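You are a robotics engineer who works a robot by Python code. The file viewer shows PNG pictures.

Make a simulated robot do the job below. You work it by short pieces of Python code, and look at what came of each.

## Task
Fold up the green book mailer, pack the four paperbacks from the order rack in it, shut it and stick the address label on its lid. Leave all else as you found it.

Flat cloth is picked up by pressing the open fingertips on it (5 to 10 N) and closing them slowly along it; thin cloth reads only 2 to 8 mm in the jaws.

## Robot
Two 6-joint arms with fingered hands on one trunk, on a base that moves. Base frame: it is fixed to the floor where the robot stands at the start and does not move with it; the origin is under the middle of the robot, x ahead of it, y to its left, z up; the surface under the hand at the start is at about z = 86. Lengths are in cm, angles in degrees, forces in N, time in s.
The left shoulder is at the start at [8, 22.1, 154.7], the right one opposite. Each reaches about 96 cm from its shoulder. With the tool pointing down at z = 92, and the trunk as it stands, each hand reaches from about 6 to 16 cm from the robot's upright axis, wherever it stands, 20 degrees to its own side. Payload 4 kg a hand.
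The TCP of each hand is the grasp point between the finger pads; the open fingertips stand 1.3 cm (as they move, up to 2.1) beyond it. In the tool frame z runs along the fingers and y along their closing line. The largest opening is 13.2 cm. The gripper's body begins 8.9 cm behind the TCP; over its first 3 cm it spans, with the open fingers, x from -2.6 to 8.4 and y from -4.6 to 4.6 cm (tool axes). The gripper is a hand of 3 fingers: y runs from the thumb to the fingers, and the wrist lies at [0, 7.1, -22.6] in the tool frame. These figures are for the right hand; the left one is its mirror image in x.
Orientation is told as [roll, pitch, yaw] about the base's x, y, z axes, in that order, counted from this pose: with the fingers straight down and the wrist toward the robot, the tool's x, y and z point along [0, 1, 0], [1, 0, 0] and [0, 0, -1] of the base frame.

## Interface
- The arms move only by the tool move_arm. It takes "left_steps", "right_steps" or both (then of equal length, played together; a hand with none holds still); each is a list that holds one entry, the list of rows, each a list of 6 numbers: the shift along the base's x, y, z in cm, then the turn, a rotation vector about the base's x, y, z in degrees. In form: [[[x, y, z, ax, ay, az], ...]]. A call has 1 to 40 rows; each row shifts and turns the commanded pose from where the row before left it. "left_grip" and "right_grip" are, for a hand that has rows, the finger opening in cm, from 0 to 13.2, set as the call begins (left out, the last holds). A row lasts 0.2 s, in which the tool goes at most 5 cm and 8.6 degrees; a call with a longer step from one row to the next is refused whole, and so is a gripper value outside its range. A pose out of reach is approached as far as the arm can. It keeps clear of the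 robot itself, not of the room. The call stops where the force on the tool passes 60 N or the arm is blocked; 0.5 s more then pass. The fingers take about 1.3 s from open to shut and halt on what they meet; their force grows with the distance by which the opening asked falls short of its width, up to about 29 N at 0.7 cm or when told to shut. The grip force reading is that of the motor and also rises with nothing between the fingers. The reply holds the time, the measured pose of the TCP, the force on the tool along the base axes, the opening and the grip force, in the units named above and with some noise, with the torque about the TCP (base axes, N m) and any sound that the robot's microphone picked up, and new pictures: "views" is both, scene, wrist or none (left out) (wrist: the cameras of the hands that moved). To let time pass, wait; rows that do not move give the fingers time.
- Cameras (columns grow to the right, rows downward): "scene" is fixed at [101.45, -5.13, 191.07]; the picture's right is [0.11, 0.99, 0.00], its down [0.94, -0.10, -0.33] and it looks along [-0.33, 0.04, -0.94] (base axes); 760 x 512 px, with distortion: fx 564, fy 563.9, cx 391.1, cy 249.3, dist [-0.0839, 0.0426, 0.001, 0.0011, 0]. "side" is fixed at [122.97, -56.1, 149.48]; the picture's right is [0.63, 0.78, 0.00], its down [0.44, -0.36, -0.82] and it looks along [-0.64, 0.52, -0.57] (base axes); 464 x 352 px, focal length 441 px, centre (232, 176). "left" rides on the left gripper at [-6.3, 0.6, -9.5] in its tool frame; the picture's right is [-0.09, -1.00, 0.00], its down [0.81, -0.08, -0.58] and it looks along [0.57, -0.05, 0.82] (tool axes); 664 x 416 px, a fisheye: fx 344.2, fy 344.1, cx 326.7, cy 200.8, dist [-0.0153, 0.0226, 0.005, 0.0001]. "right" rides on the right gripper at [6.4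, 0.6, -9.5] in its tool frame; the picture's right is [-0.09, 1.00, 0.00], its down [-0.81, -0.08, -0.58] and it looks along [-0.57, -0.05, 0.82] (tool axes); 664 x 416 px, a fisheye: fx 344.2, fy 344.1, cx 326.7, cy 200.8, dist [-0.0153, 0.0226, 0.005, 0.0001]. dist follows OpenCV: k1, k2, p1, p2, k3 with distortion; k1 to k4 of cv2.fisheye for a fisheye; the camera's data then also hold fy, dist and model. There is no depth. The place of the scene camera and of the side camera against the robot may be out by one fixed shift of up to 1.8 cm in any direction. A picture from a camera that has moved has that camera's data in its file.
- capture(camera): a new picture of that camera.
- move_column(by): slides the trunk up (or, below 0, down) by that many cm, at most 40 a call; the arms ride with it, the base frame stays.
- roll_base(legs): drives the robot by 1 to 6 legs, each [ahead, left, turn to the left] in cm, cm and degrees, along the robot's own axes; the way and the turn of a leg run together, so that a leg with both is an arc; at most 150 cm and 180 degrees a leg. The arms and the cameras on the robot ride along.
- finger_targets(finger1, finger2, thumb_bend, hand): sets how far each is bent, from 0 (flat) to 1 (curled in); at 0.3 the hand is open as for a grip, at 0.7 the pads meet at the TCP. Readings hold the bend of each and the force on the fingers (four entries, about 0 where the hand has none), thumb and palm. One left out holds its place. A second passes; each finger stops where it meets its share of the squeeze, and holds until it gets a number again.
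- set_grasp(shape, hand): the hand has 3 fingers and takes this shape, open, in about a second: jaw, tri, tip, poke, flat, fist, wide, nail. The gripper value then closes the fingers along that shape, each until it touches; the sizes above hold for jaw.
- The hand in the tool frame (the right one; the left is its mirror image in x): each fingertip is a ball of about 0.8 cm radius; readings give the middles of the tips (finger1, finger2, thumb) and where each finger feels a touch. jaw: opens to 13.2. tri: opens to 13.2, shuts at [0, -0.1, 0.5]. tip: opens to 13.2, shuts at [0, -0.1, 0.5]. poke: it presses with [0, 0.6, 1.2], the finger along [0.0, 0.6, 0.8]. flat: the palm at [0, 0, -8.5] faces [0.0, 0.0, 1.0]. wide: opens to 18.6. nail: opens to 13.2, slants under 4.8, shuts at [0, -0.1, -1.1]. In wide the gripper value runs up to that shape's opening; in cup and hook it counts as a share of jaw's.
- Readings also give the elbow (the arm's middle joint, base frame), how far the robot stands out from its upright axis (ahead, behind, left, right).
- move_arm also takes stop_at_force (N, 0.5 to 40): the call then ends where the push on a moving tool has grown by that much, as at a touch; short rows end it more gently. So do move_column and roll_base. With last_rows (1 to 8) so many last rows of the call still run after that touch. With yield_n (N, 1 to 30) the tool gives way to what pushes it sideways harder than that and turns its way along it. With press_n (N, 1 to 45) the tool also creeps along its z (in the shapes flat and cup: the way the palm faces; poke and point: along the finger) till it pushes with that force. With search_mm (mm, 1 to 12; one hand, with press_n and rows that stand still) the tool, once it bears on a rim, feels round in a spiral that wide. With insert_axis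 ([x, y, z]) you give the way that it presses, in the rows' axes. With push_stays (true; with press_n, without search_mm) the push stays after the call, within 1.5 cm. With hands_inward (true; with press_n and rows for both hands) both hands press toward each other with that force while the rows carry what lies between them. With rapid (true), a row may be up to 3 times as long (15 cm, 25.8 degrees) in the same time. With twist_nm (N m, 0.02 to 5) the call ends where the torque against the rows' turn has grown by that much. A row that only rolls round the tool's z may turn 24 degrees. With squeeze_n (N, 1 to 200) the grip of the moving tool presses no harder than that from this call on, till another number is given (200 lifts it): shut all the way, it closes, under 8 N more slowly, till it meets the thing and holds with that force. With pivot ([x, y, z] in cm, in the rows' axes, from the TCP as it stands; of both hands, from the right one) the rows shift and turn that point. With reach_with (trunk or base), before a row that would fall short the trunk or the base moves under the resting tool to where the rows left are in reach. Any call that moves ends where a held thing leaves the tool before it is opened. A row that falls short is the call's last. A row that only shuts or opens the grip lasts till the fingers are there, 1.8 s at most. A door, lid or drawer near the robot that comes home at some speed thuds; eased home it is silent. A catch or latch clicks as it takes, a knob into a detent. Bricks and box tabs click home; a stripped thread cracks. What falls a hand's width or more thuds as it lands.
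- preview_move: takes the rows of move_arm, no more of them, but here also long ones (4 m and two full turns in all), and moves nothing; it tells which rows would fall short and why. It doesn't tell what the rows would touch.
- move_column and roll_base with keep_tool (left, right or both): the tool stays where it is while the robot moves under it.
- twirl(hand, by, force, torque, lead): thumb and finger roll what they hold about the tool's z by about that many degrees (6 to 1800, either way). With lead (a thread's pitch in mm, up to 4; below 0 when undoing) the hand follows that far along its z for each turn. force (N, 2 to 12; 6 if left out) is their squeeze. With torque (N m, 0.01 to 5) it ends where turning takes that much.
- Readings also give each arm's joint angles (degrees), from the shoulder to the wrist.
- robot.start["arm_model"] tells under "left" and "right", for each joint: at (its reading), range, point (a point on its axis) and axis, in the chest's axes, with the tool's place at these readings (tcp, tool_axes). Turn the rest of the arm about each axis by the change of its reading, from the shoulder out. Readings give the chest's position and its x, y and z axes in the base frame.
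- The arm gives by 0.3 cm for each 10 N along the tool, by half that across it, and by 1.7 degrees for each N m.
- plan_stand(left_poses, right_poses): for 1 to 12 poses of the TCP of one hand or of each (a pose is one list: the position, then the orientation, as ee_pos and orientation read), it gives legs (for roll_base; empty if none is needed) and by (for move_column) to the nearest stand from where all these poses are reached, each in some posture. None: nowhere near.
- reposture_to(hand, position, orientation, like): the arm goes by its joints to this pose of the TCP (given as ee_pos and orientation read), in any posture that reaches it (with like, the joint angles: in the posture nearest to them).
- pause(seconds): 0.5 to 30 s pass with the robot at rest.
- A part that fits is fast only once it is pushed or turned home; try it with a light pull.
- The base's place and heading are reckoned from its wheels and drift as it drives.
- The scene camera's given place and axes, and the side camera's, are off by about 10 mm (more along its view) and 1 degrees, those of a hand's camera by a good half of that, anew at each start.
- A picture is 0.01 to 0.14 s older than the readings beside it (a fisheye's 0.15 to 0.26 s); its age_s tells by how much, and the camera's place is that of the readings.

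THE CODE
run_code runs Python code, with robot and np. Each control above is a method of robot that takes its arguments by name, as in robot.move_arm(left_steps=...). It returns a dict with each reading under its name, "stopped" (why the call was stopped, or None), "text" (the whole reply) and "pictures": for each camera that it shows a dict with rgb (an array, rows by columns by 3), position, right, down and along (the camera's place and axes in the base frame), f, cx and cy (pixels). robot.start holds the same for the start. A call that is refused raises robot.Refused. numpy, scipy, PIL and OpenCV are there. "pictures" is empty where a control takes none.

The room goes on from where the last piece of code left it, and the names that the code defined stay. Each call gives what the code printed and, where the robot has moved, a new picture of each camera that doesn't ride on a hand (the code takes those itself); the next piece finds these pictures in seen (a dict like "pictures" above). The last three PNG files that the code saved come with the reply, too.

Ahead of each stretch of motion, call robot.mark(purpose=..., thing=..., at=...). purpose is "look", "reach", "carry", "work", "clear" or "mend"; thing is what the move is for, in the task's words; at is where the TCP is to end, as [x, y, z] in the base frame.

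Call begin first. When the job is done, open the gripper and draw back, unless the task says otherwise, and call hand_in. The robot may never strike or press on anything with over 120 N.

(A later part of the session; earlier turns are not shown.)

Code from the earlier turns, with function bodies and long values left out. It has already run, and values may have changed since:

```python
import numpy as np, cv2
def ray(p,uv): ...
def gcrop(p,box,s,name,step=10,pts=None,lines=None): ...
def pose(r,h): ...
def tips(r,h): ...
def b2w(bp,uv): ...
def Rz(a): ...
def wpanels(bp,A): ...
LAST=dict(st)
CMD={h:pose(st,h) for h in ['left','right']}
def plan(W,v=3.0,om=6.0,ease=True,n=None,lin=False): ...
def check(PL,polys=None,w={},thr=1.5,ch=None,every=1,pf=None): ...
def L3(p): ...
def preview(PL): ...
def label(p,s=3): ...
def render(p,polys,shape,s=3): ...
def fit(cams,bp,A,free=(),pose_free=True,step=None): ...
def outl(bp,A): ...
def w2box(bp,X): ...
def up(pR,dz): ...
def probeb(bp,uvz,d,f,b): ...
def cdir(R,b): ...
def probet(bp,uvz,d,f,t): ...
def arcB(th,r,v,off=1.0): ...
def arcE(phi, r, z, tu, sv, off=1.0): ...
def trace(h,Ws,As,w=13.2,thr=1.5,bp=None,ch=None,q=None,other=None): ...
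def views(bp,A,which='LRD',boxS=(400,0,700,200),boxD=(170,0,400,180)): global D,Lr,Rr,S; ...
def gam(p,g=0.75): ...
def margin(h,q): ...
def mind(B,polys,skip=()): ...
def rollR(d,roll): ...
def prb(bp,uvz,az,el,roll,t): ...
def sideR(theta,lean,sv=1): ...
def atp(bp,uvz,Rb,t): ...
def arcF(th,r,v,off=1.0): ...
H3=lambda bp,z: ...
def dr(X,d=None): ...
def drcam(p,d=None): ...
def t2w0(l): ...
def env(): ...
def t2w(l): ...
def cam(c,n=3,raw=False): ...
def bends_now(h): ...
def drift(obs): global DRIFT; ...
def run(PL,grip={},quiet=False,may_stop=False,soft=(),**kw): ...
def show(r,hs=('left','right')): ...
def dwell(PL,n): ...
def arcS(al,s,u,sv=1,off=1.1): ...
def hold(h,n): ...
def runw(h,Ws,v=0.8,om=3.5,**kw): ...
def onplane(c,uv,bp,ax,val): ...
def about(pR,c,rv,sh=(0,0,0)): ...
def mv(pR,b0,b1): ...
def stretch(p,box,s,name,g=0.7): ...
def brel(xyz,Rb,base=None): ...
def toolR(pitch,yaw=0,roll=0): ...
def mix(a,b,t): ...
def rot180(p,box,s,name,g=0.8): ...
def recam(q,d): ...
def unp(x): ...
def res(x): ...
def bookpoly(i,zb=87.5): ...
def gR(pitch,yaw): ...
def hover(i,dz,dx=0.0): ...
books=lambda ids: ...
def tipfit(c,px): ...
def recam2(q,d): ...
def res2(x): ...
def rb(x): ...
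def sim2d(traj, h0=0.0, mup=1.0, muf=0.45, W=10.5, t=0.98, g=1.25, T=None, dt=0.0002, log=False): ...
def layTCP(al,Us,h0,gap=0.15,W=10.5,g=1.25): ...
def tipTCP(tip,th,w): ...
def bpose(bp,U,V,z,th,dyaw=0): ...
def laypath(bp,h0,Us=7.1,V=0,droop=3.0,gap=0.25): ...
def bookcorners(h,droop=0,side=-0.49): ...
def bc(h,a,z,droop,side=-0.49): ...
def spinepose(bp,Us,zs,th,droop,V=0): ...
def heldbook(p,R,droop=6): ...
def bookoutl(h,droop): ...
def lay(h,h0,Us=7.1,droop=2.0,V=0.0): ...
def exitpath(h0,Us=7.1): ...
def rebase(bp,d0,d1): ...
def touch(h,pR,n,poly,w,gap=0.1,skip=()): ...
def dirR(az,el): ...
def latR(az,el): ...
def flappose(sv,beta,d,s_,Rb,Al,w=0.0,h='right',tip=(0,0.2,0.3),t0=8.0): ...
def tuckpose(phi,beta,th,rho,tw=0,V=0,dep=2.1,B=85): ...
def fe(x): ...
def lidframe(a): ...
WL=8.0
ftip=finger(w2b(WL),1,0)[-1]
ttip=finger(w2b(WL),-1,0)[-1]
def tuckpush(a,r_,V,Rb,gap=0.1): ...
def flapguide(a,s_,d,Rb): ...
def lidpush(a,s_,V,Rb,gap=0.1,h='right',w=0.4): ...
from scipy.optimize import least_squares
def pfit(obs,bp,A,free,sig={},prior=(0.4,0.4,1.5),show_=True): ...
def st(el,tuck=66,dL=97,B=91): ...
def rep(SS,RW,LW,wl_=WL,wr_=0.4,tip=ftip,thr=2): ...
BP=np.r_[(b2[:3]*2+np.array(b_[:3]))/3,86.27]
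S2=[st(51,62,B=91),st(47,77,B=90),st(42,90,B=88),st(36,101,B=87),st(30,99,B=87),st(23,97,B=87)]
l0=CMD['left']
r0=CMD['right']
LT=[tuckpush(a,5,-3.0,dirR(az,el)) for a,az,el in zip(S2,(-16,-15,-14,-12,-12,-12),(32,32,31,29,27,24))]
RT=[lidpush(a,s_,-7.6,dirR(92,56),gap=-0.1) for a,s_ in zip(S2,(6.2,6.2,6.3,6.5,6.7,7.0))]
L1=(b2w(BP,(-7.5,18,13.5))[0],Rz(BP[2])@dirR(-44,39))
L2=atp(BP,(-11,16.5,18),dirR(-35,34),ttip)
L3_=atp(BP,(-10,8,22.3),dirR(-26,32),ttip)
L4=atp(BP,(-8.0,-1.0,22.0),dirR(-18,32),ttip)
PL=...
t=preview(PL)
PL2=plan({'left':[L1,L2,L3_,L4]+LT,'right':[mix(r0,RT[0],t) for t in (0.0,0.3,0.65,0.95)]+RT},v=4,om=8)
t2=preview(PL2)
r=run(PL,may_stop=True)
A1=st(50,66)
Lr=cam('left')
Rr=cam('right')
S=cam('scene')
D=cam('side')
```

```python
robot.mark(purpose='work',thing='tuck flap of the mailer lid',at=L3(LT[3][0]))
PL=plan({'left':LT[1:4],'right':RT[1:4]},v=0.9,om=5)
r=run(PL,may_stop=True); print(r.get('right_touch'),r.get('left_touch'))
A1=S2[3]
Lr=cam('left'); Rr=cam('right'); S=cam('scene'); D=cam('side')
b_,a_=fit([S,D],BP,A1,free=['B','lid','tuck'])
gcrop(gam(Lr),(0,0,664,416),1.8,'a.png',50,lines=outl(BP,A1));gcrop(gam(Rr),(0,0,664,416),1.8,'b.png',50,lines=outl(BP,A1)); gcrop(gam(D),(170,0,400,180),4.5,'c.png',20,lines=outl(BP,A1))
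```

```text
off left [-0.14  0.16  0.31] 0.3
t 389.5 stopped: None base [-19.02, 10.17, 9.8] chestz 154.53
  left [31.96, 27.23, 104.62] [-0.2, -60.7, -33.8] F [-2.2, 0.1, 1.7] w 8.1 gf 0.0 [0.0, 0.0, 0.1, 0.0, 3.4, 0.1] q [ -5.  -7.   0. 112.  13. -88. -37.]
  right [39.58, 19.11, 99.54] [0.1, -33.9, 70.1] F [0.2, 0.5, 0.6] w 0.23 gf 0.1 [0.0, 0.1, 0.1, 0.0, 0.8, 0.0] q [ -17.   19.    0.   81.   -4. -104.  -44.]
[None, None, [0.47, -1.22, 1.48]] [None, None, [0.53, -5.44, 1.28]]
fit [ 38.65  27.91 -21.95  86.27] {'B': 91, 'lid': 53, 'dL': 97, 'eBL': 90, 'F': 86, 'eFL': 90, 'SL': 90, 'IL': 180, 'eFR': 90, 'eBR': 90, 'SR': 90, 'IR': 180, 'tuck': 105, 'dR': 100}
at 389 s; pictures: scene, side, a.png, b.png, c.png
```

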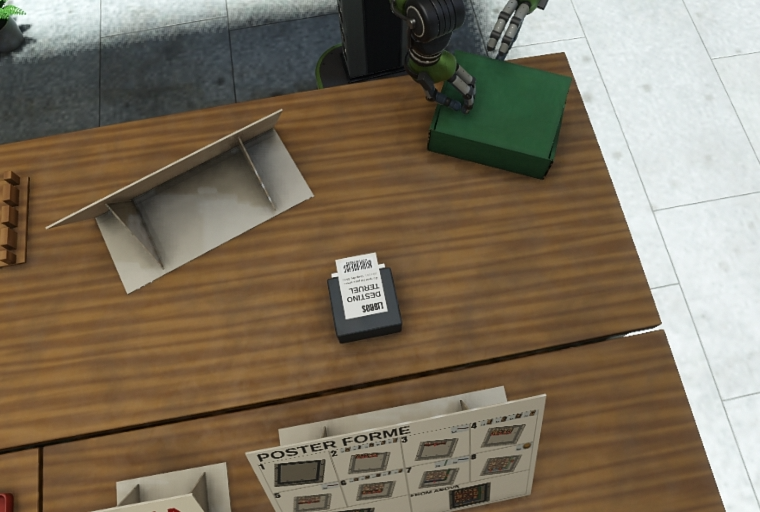

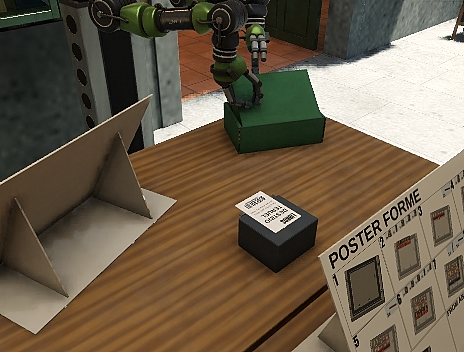

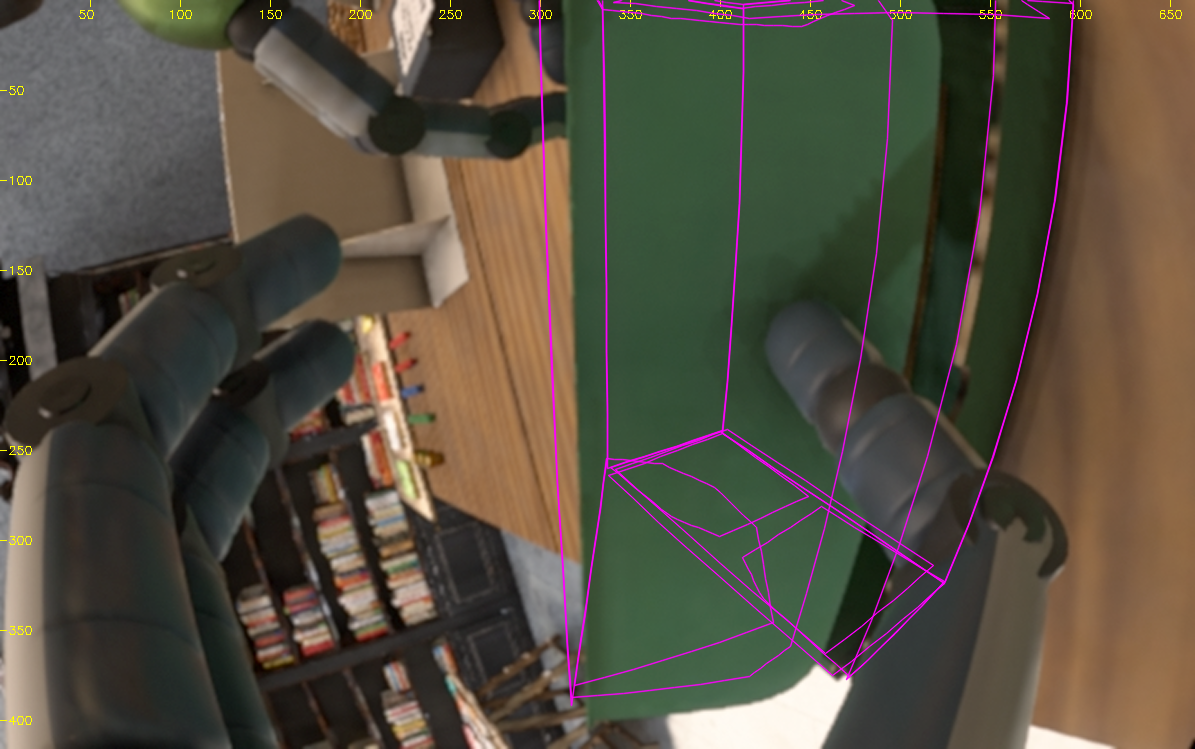

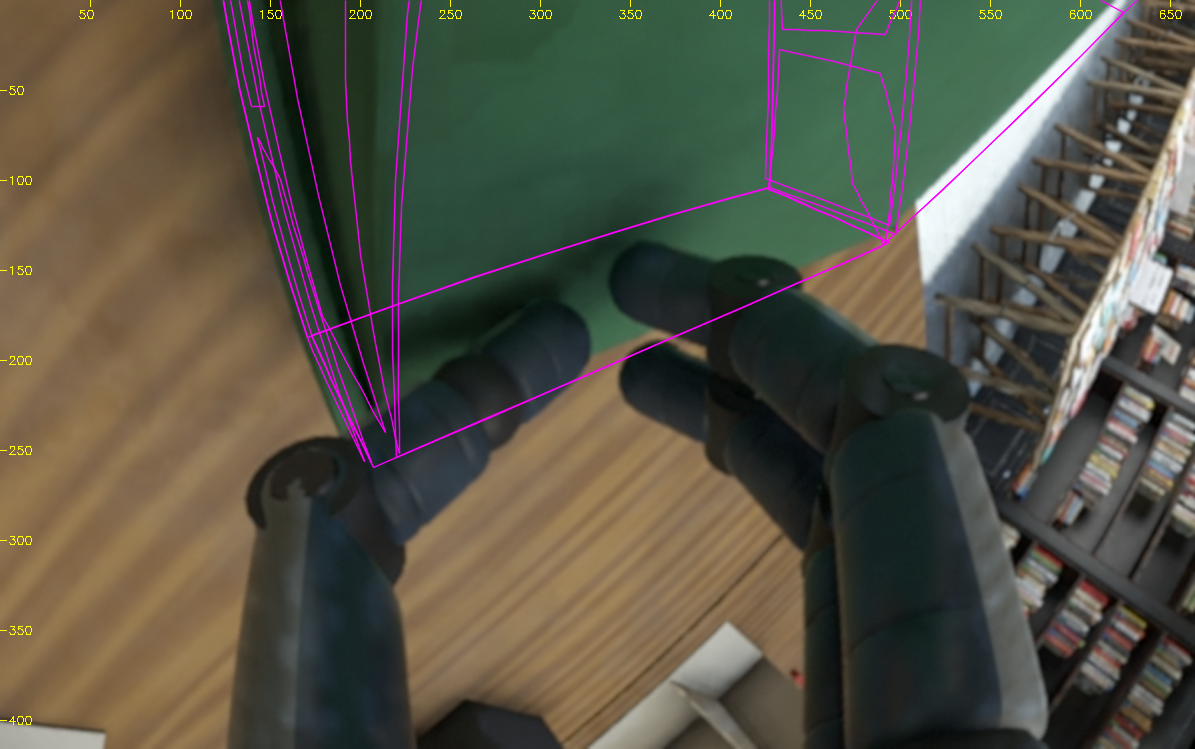

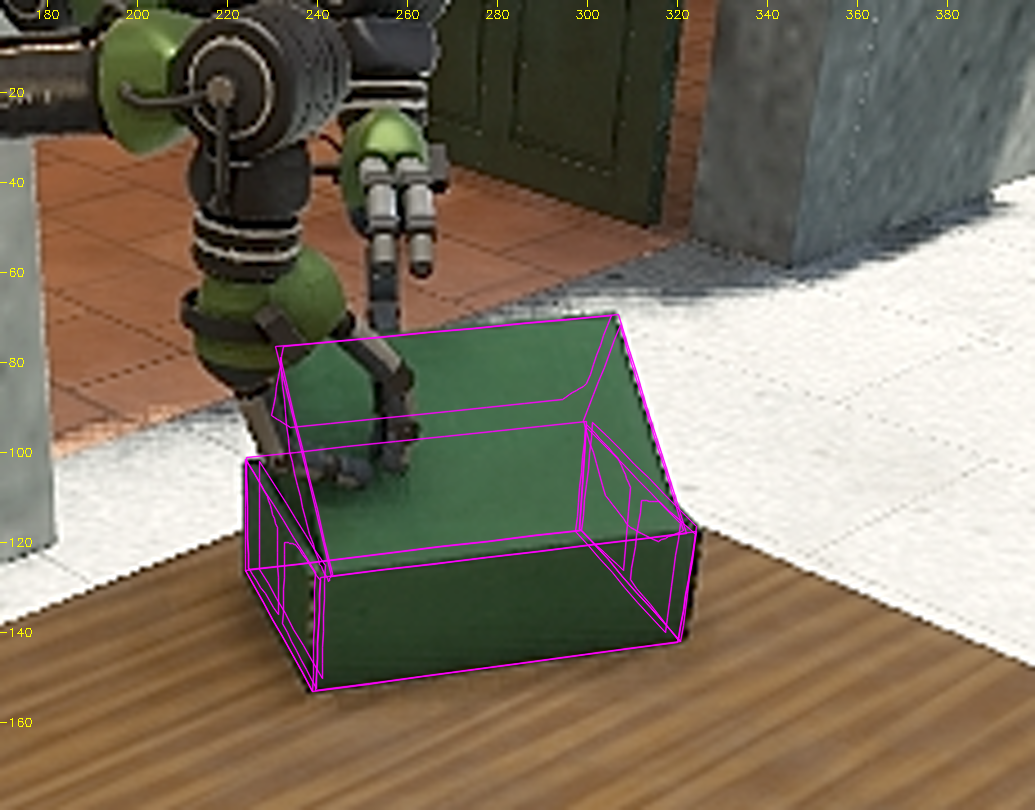

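```python
def uz(c,pxs):
    o=w2box(BP,c['position'])[0]; out=[]
    for px in pxs:
        d=ray(c,px); d=np.array(d[1] if isinstance(d,tuple) else d).reshape(-1)[:3]@Rz(BP[2]); out.append(np.degrees(np.arctan2(d[2],d[0])))
    return o,np.round(out,1)
gcrop(gam(Lr,0.55),(440,0,620,260),4,'a.png',20)
o,ac=uz(Lr,[(316,50),(318,150),(321,250),(326,380)]); print(o,'crease',ac)
_,at=uz(Lr,[(522,60),(518,120),(510,170),(503,210),(480,290),(466,350)]); print('tip',at)
_,aw=uz(Lr,[(555,30),(550,100),(541,160),(534,200),(492,330)]); print('wall',aw)
_,ab=uz(Lr,[(599,30),(592,100),(581,160)]); print('bottom',ab)
p,R=pose(LAST,'left'); T=w2box(BP,p+R@[0.53,-5.44,1.28])[0]; p,R=pose(LAST,'right'); Tr=w2box(BP,p+R@[0.47,-1.22,1.48])[0]; print(T,Tr)
def sol(ac,at,T,Tr,x0=(91,36,98)):
    def f(x):
        a=st(x[1],x[2],B=x[0]); H,es,no,C,et,nt=lidframe(a); ang=lambda X:np.degrees(np.arctan2(X[2]-o[2],X[0]-o[0]))
        Co=C+0.15*(no+nt)*0.7
        return [(ang(Co)-ac)/1.0,(ang(C+7.6*et+0.15*nt)-at)/1.0,((T-C)@nt-0.15)/0.2,((Tr-H)@no-0.15)/0.25 if Tr is not None else 0,(x[0]-91)/2]
    s=least_squares(f,x0); a=st(s.x[1],s.x[2],B=s.x[0]); H,es,no,C,et,nt=lidframe(a); print('B,elev,tuck',np.round(s.x,1),np.round(s.fun,1),'C',np.round(C,2),'tip',np.round(C+7.6*et,2),'r',(T-C)@et); return a
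a3=sol(ac.mean(),at.mean(),T,Tr)
for z,an in ((8.0,aw.mean()),(-0.15,ab.mean())): print('U at z',z,o[0]+(z-o[2])/np.tan(np.radians(an)))
```

```text
[-15.33  -7.45  22.82] crease [-28.5 -28.5 -28.5 -28.7]
tip [-61.8 -62.1 -62.  -62.1 -61.6 -62.8]
wall [-66.7 -66.9 -66.9 -67.2 -66.8]
bottom [-73.5 -73.6 -73.5]
[-7.35 -2.37 12.98] [ 3.69 -8.1  11.36]
B,elev,tuck [90.7 34.5 95.7] [-0.   0.1 -0.1  0.2 -0.1] C [-4.95  0.   17.05] tip [-8.62  0.   10.39] r 4.72202339451425
U at z 8.0 -9.008141124364965
U at z -0.15 -8.540138809965132
at 389 s; pictures: a.png
```

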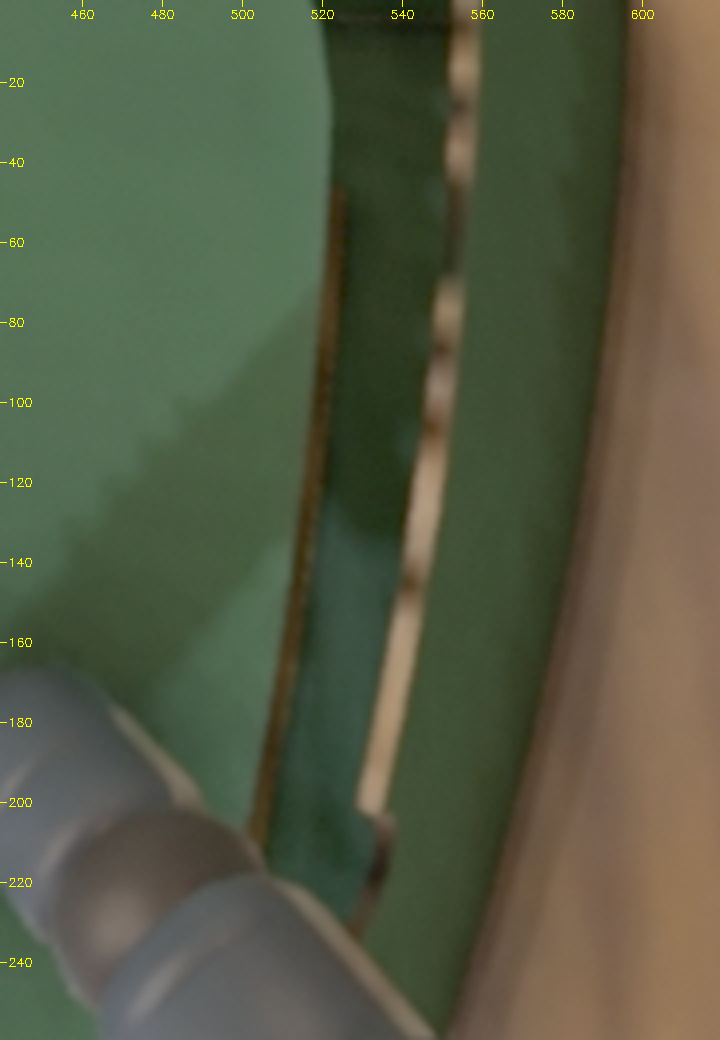

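```python
def tP(a,r_): H,es,no,C,et,nt=lidframe(a); return C+et*r_+nt*1.0
def lP(a,s_): H,es,no,C,et,nt=lidframe(a); return H+es*s_+no*1.0
H,es,no,C,et,nt=lidframe(a3); r_t=(T-C)@et; s_r=(Tr-H)@es; print(r_t,s_r)
S3=[st(32,101,B=90.5),st(27.5,102,B=90.5),st(22,100,B=90.5)]
lc=CMD['left']; rc=CMD['right']; t0=w2box(BP,lc[0]+lc[1]@ttip)[0]
LT3=[atp(BP,t0+tP(a,r_t)-tP(a3,r_t)+[0.1,0,0],dirR(-12,el),ttip) for a,el in zip(S3,(28.5,28,28))]
RT3=[(rc[0]+Rz(BP[2])@(lP(a,s_r)-lP(a3,s_r)+[0,0,-0.08]),rc[1]) for a in S3]
for a in S3: H,es,no,C,et,nt=lidframe(a); print(np.round(C+7.6*et,2))
rep(S3,RT3,LT3,tip=ttip)
robot.mark(purpose='work',thing='tuck flap of the mailer lid',at=L3(LT3[-1][0]))
r=run(dwell(plan({'left':LT3[:2],'right':RT3[:2]},v=0.6,om=5),1),may_stop=True); print(r.get('right_touch'),r.get('left_touch'))
Lr=cam('left'); A1=S3[1]
gcrop(gam(Lr),(0,0,664,416),1.8,'a.png',50,lines=outl(BP,A1)); gcrop(gam(Lr,0.55),(420,0,620,400),2.6,'b.png',20)
```

```text
4.72202339451425 5.558240546362877
[-8.02  0.    9.38]
[-7.94  0.    8.07]
[-8.13  0.    6.57]
32 R [ -17.   19.    0.   79.   -4. -103.  -44.] 0.0 [ 4.  -7.9 13. ] ['lid:thd:0.3', 'dR:thm:0.7']
   L [ -5.  -6.   0. 108.  13. -85. -38.] 0.0 [-6.9 -3.  12.3] ['tuck:thd:-0.8'] f1p-f1d:4.3
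28 R [ -18.   19.    0.   79.   -4. -103.  -43.] 0.0 [ 3.7 -7.9 12.6] ['lid:thd:0.3', 'dR:thm:0.7']
   L [ -5.  -7.   0. 107.  14. -82. -39.] 0.0 [-7.1 -3.  11. ] ['tuck:thd:-0.8'] f1p-f1d:4.0
22 R [ -18.   19.    0.   79.   -4. -102.  -43.] 0.0 [ 3.4 -7.9 12.2] ['lid:thd:0.3', 'dR:thm:0.8']
   L [ -4.  -8.   0. 105.  14. -80. -40.] 0.0 [-7.5 -3.   9.5] ['F:thd:0.9', 'tuck:thd:-0.7'] f1p-f1d:3.8
t 391.1 stopped: None base [-19.01, 10.17, 9.8] chestz 154.53
  left [31.87, 27.03, 102.1] [-0.3, -61.5, -33.7] F [-1.9, 0.4, 1.3] w 8.02 gf 0.2 [0.1, 0.0, 0.0, 0.1, 2.9, 0.0] q [ -5.  -8.   0. 108.  14. -83. -39.]
  right [39.25, 19.23, 98.89] [0.1, -33.9, 70.1] F [-0.4, 0.1, 0.2] w 0.32 gf 0.2 [0.1, 0.0, 0.0, 0.0, 0.1, 0.0] q [ -18.   18.    0.   81.   -4. -103.  -44.]
None [None, None, [0.48, -5.3, 1.35]]
at 391 s; pictures: scene, side, a.png, b.png
```

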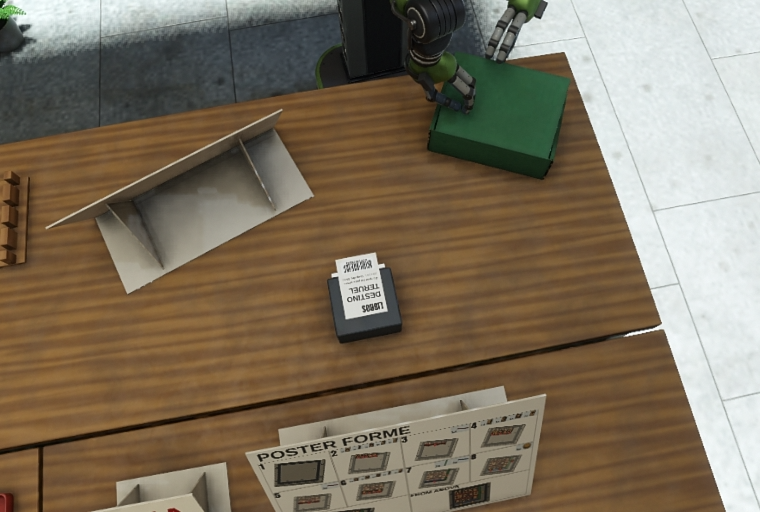

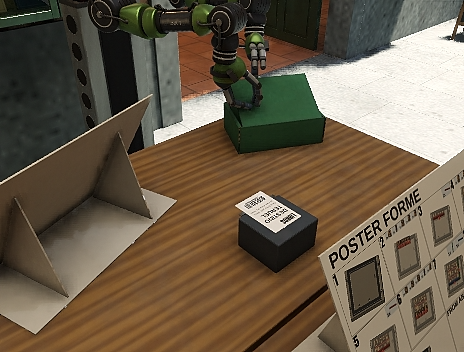

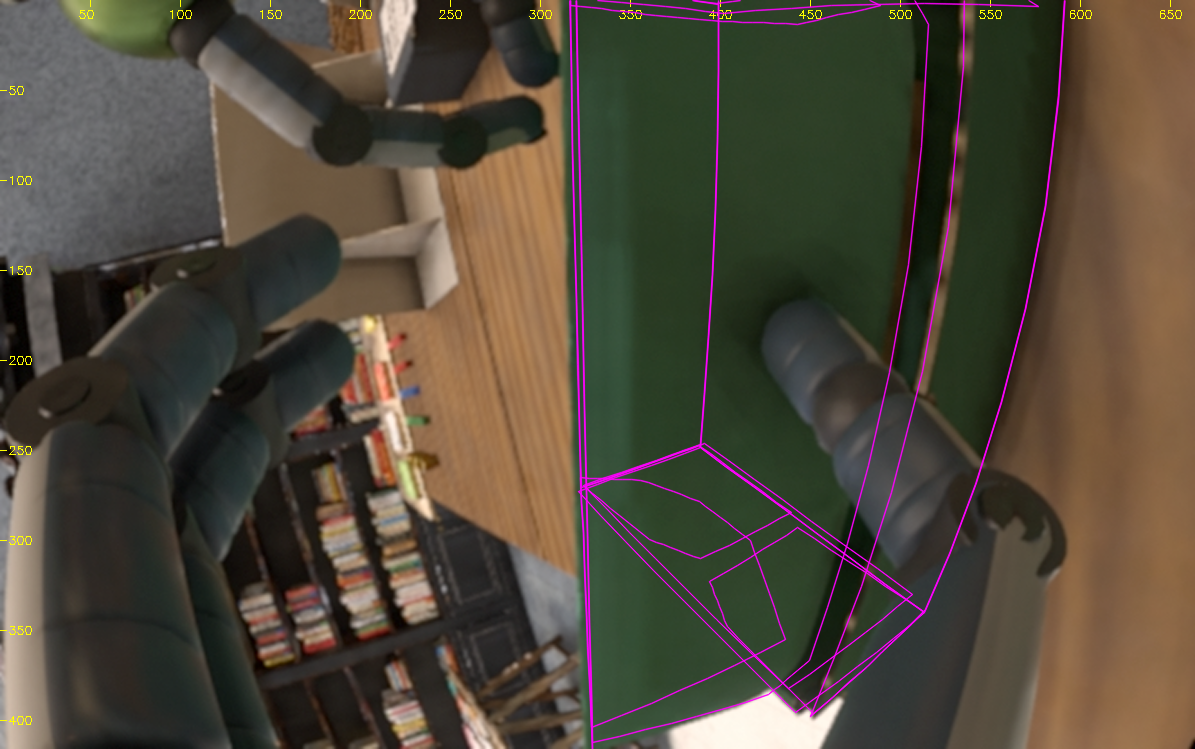

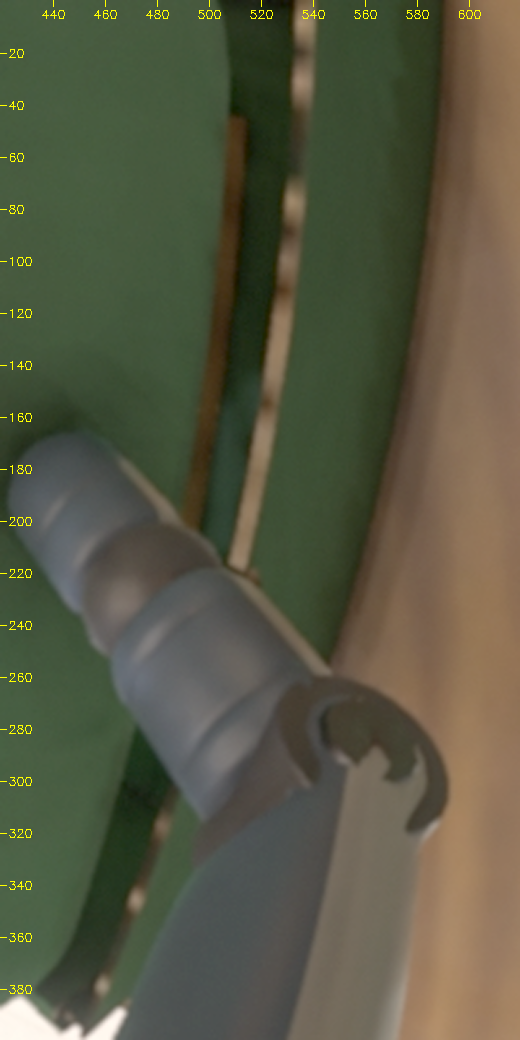

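```python
a22=st(22,97,B=90.5)
def lidL(a,s_,az,el,V=-1.5,gap=0.0):
    H,es,no,_,_,_=lidframe(a)
    return touch('left',atp(BP,H+es*s_+[0,V,0],dirR(az,el),ftip),Rz(BP[2])@no,wpanels(BP,a)['lid'],WL,gap,skip=('cam','boom','th'))
S4=[a22,a22,a22,st(11,92,B=90),st(1.5,88,B=90)]
t1=w2box(BP,LT3[2][0]+LT3[2][1]@ttip)[0]
LB=[atp(BP,t1+[0.0,0,-0.15],dirR(-12,28),ttip),atp(BP,(-9.9,-2.8,9.8),dirR(-11,36),ttip),lidL(a22,14,-9,47,gap=0.2),lidL(S4[3],14,-9,49),lidL(S4[4],14,-9,51)]
rh=(RT3[2][0]+[0,0,-0.55],RT3[2][1])
RB=[rh,rh,rh,(rh[0]+Rz(BP[2])@[0.5,-1.0,1.0],rh[1]),(rh[0]+Rz(BP[2])@[1.0,-2.5,2.5],rh[1])]
rep(S4,RB,LB,tip=ttip,thr=2.5)
PL=plan({'left':LB,'right':RB},v=[0.7,1.1,1.1,0.9,0.8],om=4); print(preview(PL)); check(PL,{k:v for k,v in wpanels(BP,a22).items() if k=='F'},thr=1.2)
```

```text
22 R [ -18.   19.    0.   78.   -4. -101.  -43.] 0.0 [ 3.4 -7.9 11.7] ['lid:thd:-0.2', 'dR:thm:0.3', 'SR:thm:2.4', 'IR:thm:2.0']
   L [ -4.  -8.   0. 104.  14. -80. -40.] 0.0 [-7.5 -3.   9.3] ['F:thd:0.8', 'tuck:thd:-0.6'] f1p-f1d:3.9
22 R [ -18.   19.    0.   78.   -4. -101.  -43.] 0.0 [ 3.4 -7.9 11.7] ['lid:thd:-0.2', 'dR:thm:0.3', 'SR:thm:2.4', 'IR:thm:2.0']
   L [ -6.  -7.   0. 108.   8. -90. -36.] 0.0 [-9.9 -2.8  9.8] ['F:thd:1.3', 'tuck:thd:1.3'] f1p-f1d:5.1
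22 R [ -18.   19.    0.   78.   -4. -101.  -43.] 0.0 [ 3.4 -7.9 11.7] ['lid:thd:-0.2', 'dR:thm:0.3', 'SR:thm:2.4', 'IR:thm:2.0']
   L [ -6.  -2.   0. 102.   2. -98. -34.] 0.0 [-11.4  -0.4   7.7] ['F:thd:1.8', 'lid:f1d:0.2', 'tuck:f1d:1.1'] f1m-f1d:5.9
11 R [ -17.   18.    0.   81.   -4. -103.  -44.] 0.0 [ 3.9 -8.9 12.7] ['lid:thd:1.8', 'dR:thm:2.1']
   L [ -6.  -3.   0.  99.   1. -96. -35.] 0.0 [-12.6  -0.4   5.2] ['lid:f1d:0.0', 'tuck:f1d:1.0'] f1d-f1d:8.1
2 R [ -15.   17.    0.   85.   -4. -106.  -46.] 0.0 [  4.4 -10.4  14.2] []
   L [ -7.  -2.   0.  96.  -1. -94. -34.] 0.0 [-13.2  -0.3   3.2] ['F:f1d:2.4', 'lid:f1d:0.0', 'tuck:f1d:1.1'] f1d-f1d:10.7
every row is in reach
left fingertips at the last pose, as now bent (base frame): [[31.8, 28.0, 96.0], [33.1, 30.0, 96.0], [25.9, 32.9, 90.0]]
right fingertips at the last pose, as now bent (base frame): [[38.2, 18.2, 100.5], [40.5, 17.4, 100.4], [38.7, 16.1, 99.4]]
2  left ['F:thd:0.9']
3  left ['F:thd:0.8']
4  left ['F:thd:0.9']
rows 16 min joint margin 9 end q {'left': array([ -7.,  -2.,   0.,  96.,  -1., -94., -34.]), 'right': array([ -15.,   17.,    0.,   85.,   -4., -106.,  -46.])}
at 391 s; pictures: scene, side
```

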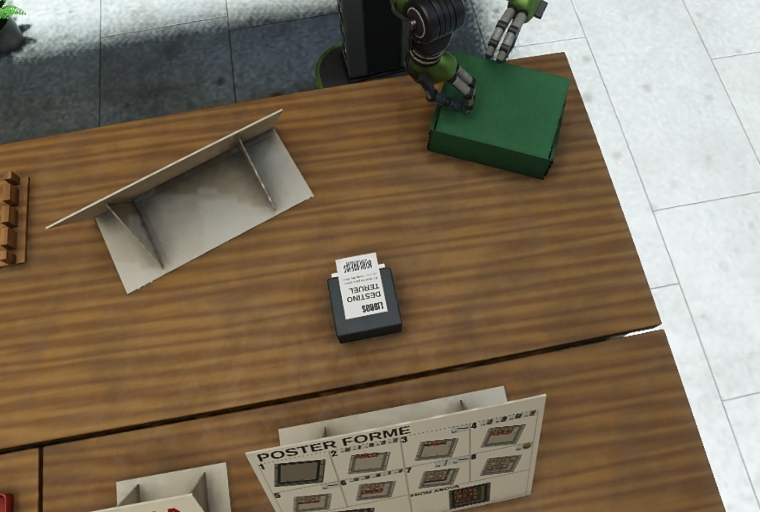

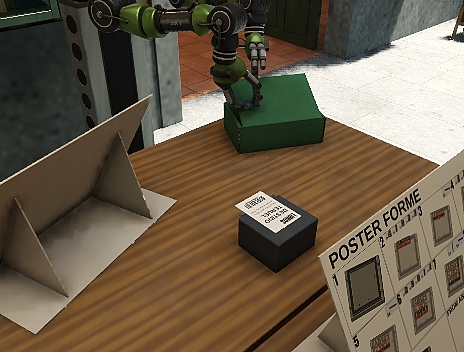

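```python
LB[2:]=[lidL(a22,13.7,-9,47,V=-2,gap=0.2),lidL(S4[3],13.7,-9,49,V=-2),lidL(st(-2.5,86,B=90),13.7,-9,51,V=-2)]
robot.mark(purpose='work',thing='lid of the green book mailer',at=L3(LB[-1][0]))
PL=plan({'left':LB[:3],'right':RB[:3]},v=[0.7,1.1,1.1],om=4)
r=run(PL,may_stop=True); print(r.get('right_touch'),r.get('left_touch'))
Lr=cam('left',2); gcrop(gam(Lr),(0,0,664,416),1.8,'a.png',50,lines=outl(BP,a22))
```

```text
off right [ 0.05 -0.08  0.27] 0.1
t 394.2 stopped: None base [-19.01, 10.17, 9.8] chestz 154.53
  left [30.32, 29.87, 98.07] [0.0, -42.7, -30.9] F [-0.7, -0.4, 0.5] w 8.07 gf 0.1 [0.0, 0.0, 0.1, 0.1, 0.1, 0.1] q [ -7.  -3.   0. 104.   2. -98. -33.]
  right [38.98, 19.34, 98.19] [0.1, -34.1, 70.1] F [0.7, 0.8, 6.0] w 0.38 gf 0.0 [0.1, 0.0, 0.0, 0.0, 6.6, 0.1] q [ -18.   18.    0.   80.   -4. -102.  -43.]
[None, None, [0.49, -1.06, 1.33]] None
at 394 s; pictures: scene, side, a.png
```

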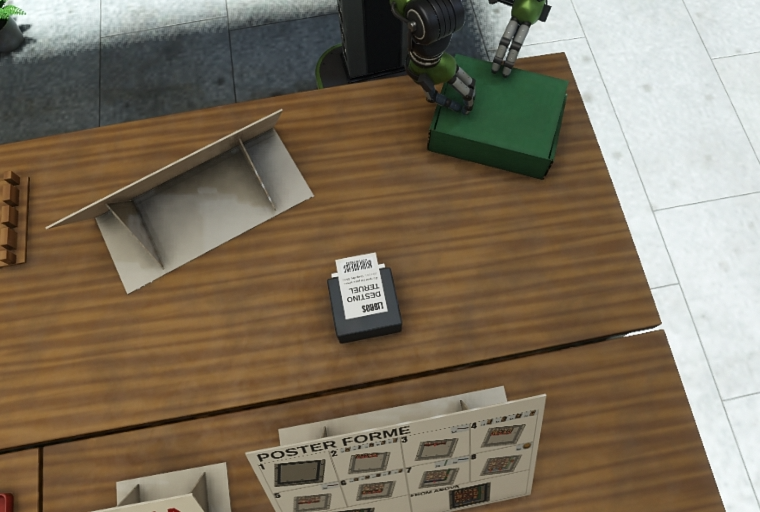

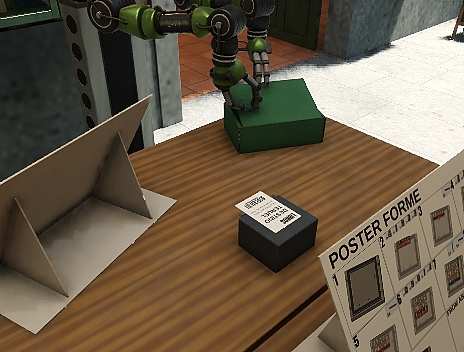

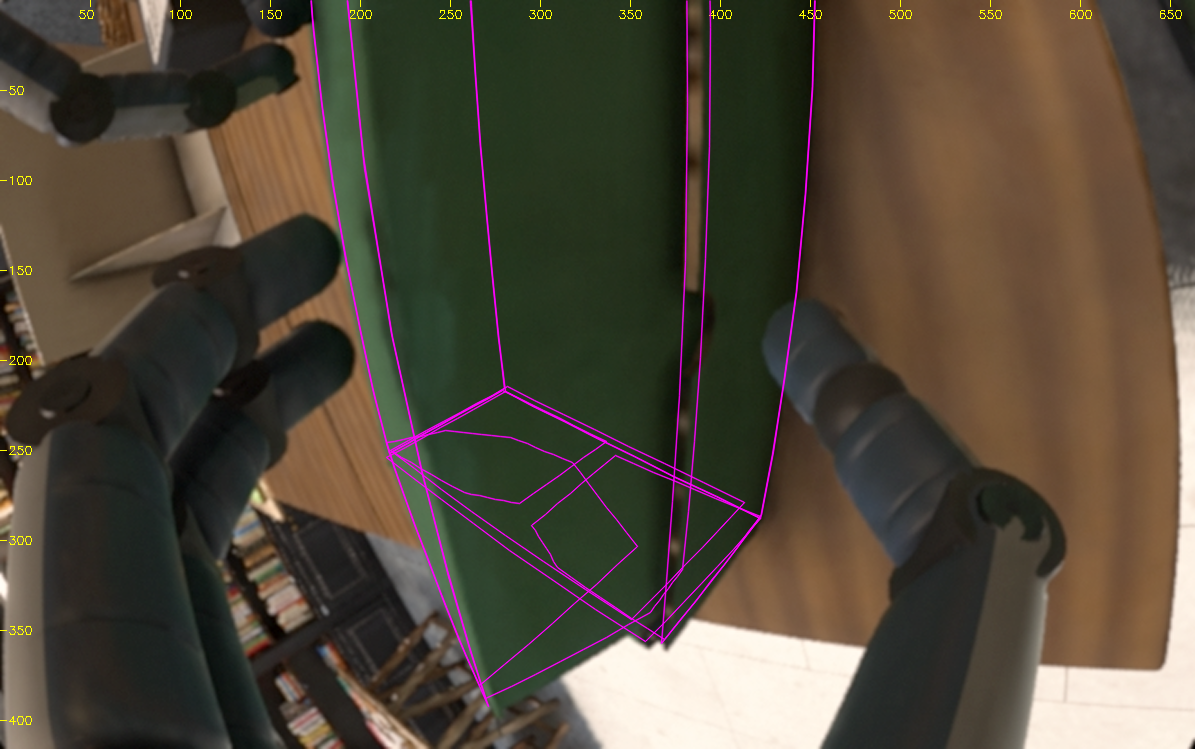

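```python
RB[3]=(rh[0]+Rz(BP[2])@[0.2,-0.3,0.6],rh[1])
PL=plan({'left':LB[3:],'right':RB[3:]},v=[0.8,0.6],om=4)
r=run(PL,may_stop=True,stop_at_force=13); print(r.get('right_touch'),r.get('left_touch')); print([l for l in r['text'].split('\n') if 'sound' in l or 'heard' in l or 'click' in l])
a0=st(0,87,B=90)
Lr=cam('left'); Rr=cam('right'); D=cam('side'); S=cam('scene')
gcrop(gam(Lr),(0,0,664,416),1.8,'a.png',50,lines=outl(BP,a0));gcrop(gam(Rr),(0,0,664,416),1.8,'b.png',50); gcrop(gam(D),(190,40,360,180),6,'c.png',20)
p,R=pose(LAST,'left'); print(w2box(BP,tips(LAST,'left')))
```

```text
t 397.6 stopped: None base [-19.01, 10.17, 9.8] chestz 154.49
  left [28.93, 30.55, 92.58] [0.0, -39.2, -30.9] F [0.3, 0.5, 1.5] w 7.9 gf 0.1 [1.0, 0.5, 0.0, 0.0, 0.0, 0.1] q [ -8.  -3.   0.  96.  -0. -93. -33.]
  right [38.97, 16.66, 100.51] [0.2, -33.9, 70.2] F [0.0, -0.1, 0.1] w 0.36 gf 0.0 [0.0, 0.0, 0.1, 0.0, 0.0, 0.0] q [ -15.   16.    0.   86.   -4. -107.  -46.]
None [[-1.18, 4.17, 1.0], [1.21, 4.2, 1.05], None]
[]
[[ -6.24  -3.06   8.95]
 [ -5.93  -0.66   8.91]
 [-13.45  -0.67   2.88]]
at 398 s; pictures: scene, side, a.png, b.png, c.png
```

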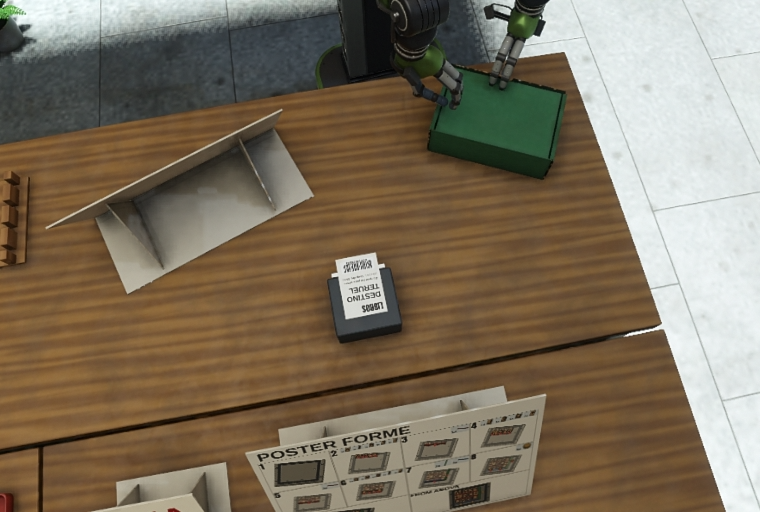

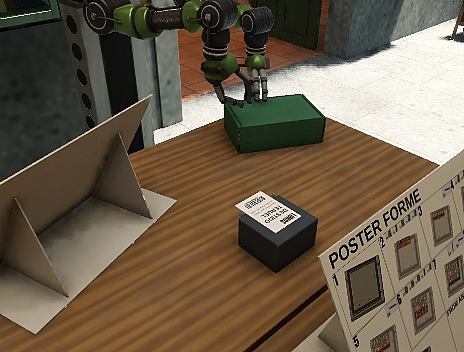

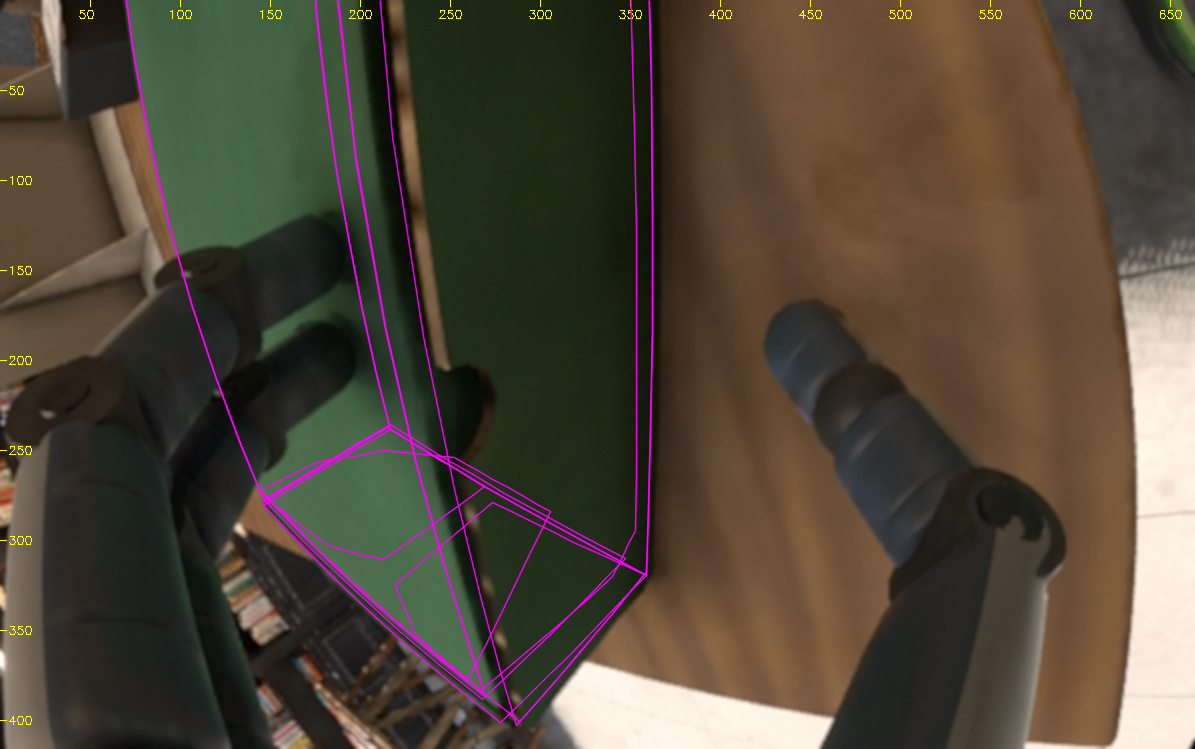

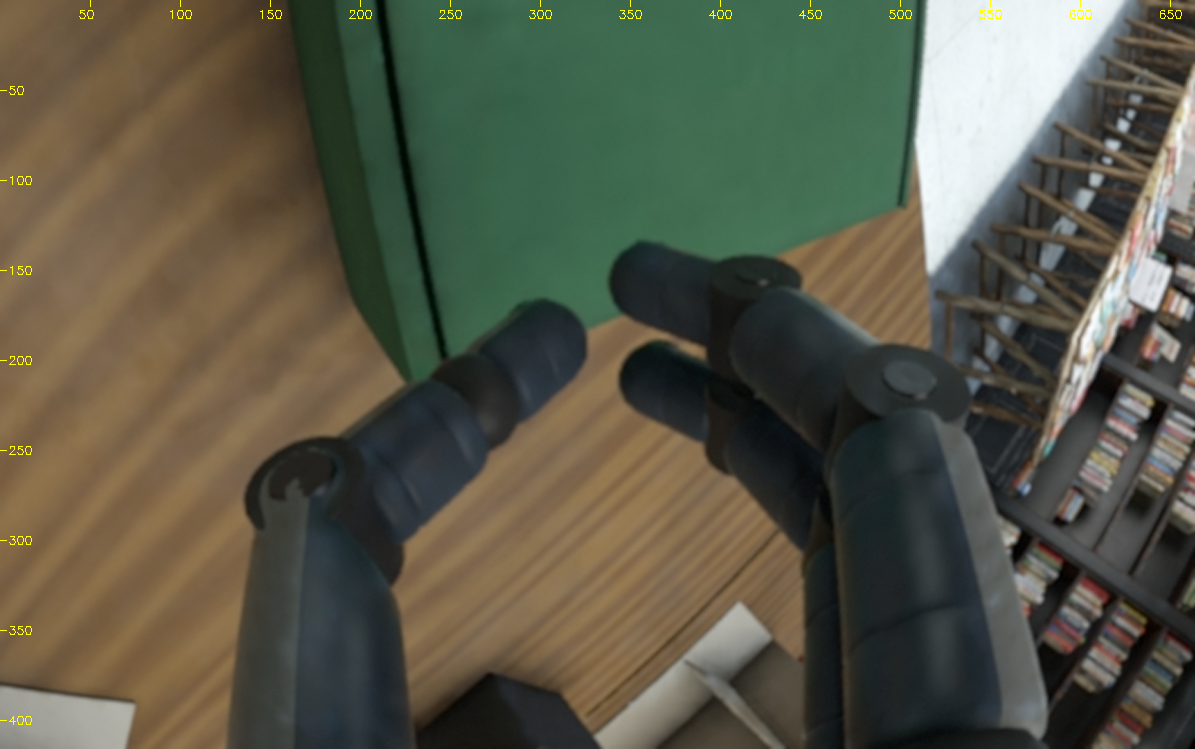

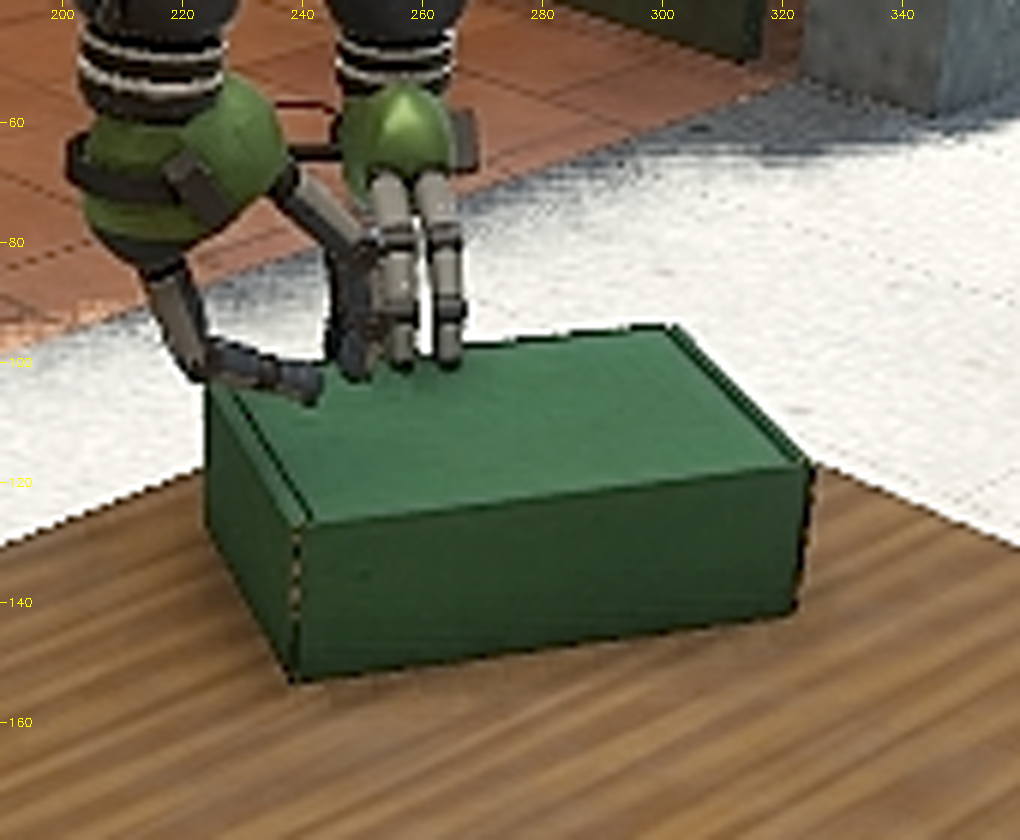

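```python
print(r['text'][:300]); print([k for k in r.keys() if 'left' not in k and 'right' not in k])
l=CMD['left']
PL={'left':[(l[0]+[0,0,-0.12*(i+1)],l[1]) for i in range(7)]}
r=run(PL,may_stop=True,stop_at_force=7); print(r['text'][:400]); print(w2box(BP,tips(LAST,'left')))
Lr=cam('left'); D=cam('side')
gcrop(gam(Lr),(0,0,664,416),1.8,'a.png',50); gcrop(gam(D),(190,40,360,180),6,'c.png',20)
```

```text
clock: 397.6
left_ee_pos: [28.93, 30.55, 92.58]
left_orientation: [0.0, -39.2, -30.9]
left_contact_force: [0.3, 0.5, 1.5]
left_wrist_torque: [-0.05, -0.05, 0.05]
left_width: 7.9
left_finger_force: 0.1
left_shape: jaw
left_bend: [0.46, 0.46, 0.46]
left_finger forces: [1.0, 0.5, 0.0, 0.0, 0.0, 0.1]
le
['stopped', 'text', 'clock', 'robot x, y, heading', 'stands out', 'chest position', 'chest axes', 'pictures']
t 399.7 stopped: None base [-19.02, 10.17, 9.8] chestz 154.44
  left [28.97, 30.51, 91.77] [0.0, -39.6, -31.0] F [-2.3, 1.3, 5.6] w 8.14 gf 0.0 [2.7, 3.1, 0.1, 0.1, 0.0, 0.1] q [ -7.  -3.   0.  94.  -0. -92. -34.]
clock: 399.7
left_ee_pos: [28.97, 30.51, 91.77]
left_orientation: [0.0, -39.6, -31.0]
left_contact_force: [-2.3, 1.3, 5.6]
left_wrist_torque: [-0.12, -0.26, -0.02]
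left_width: 8.14
left_finger_force: 0.0
left_shape: jaw
left_bend: [0.45, 0.45, 0.46]
left_finger forces: [2.7, 3.1, 0.1, 0.1, 0.0, 0.1]
left_fingertips: [[-1.12, 4.97, 0.55], [1.23, 4.96, 0.51], [0.03, -4.88, 0.44]]
left_touch: [[-1.07
[[ -5.99  -3.04   8.24]
 [ -5.65  -0.71   8.27]
 [-13.37  -0.69   2.05]]
at 400 s; pictures: scene, side, a.png, c.png
```

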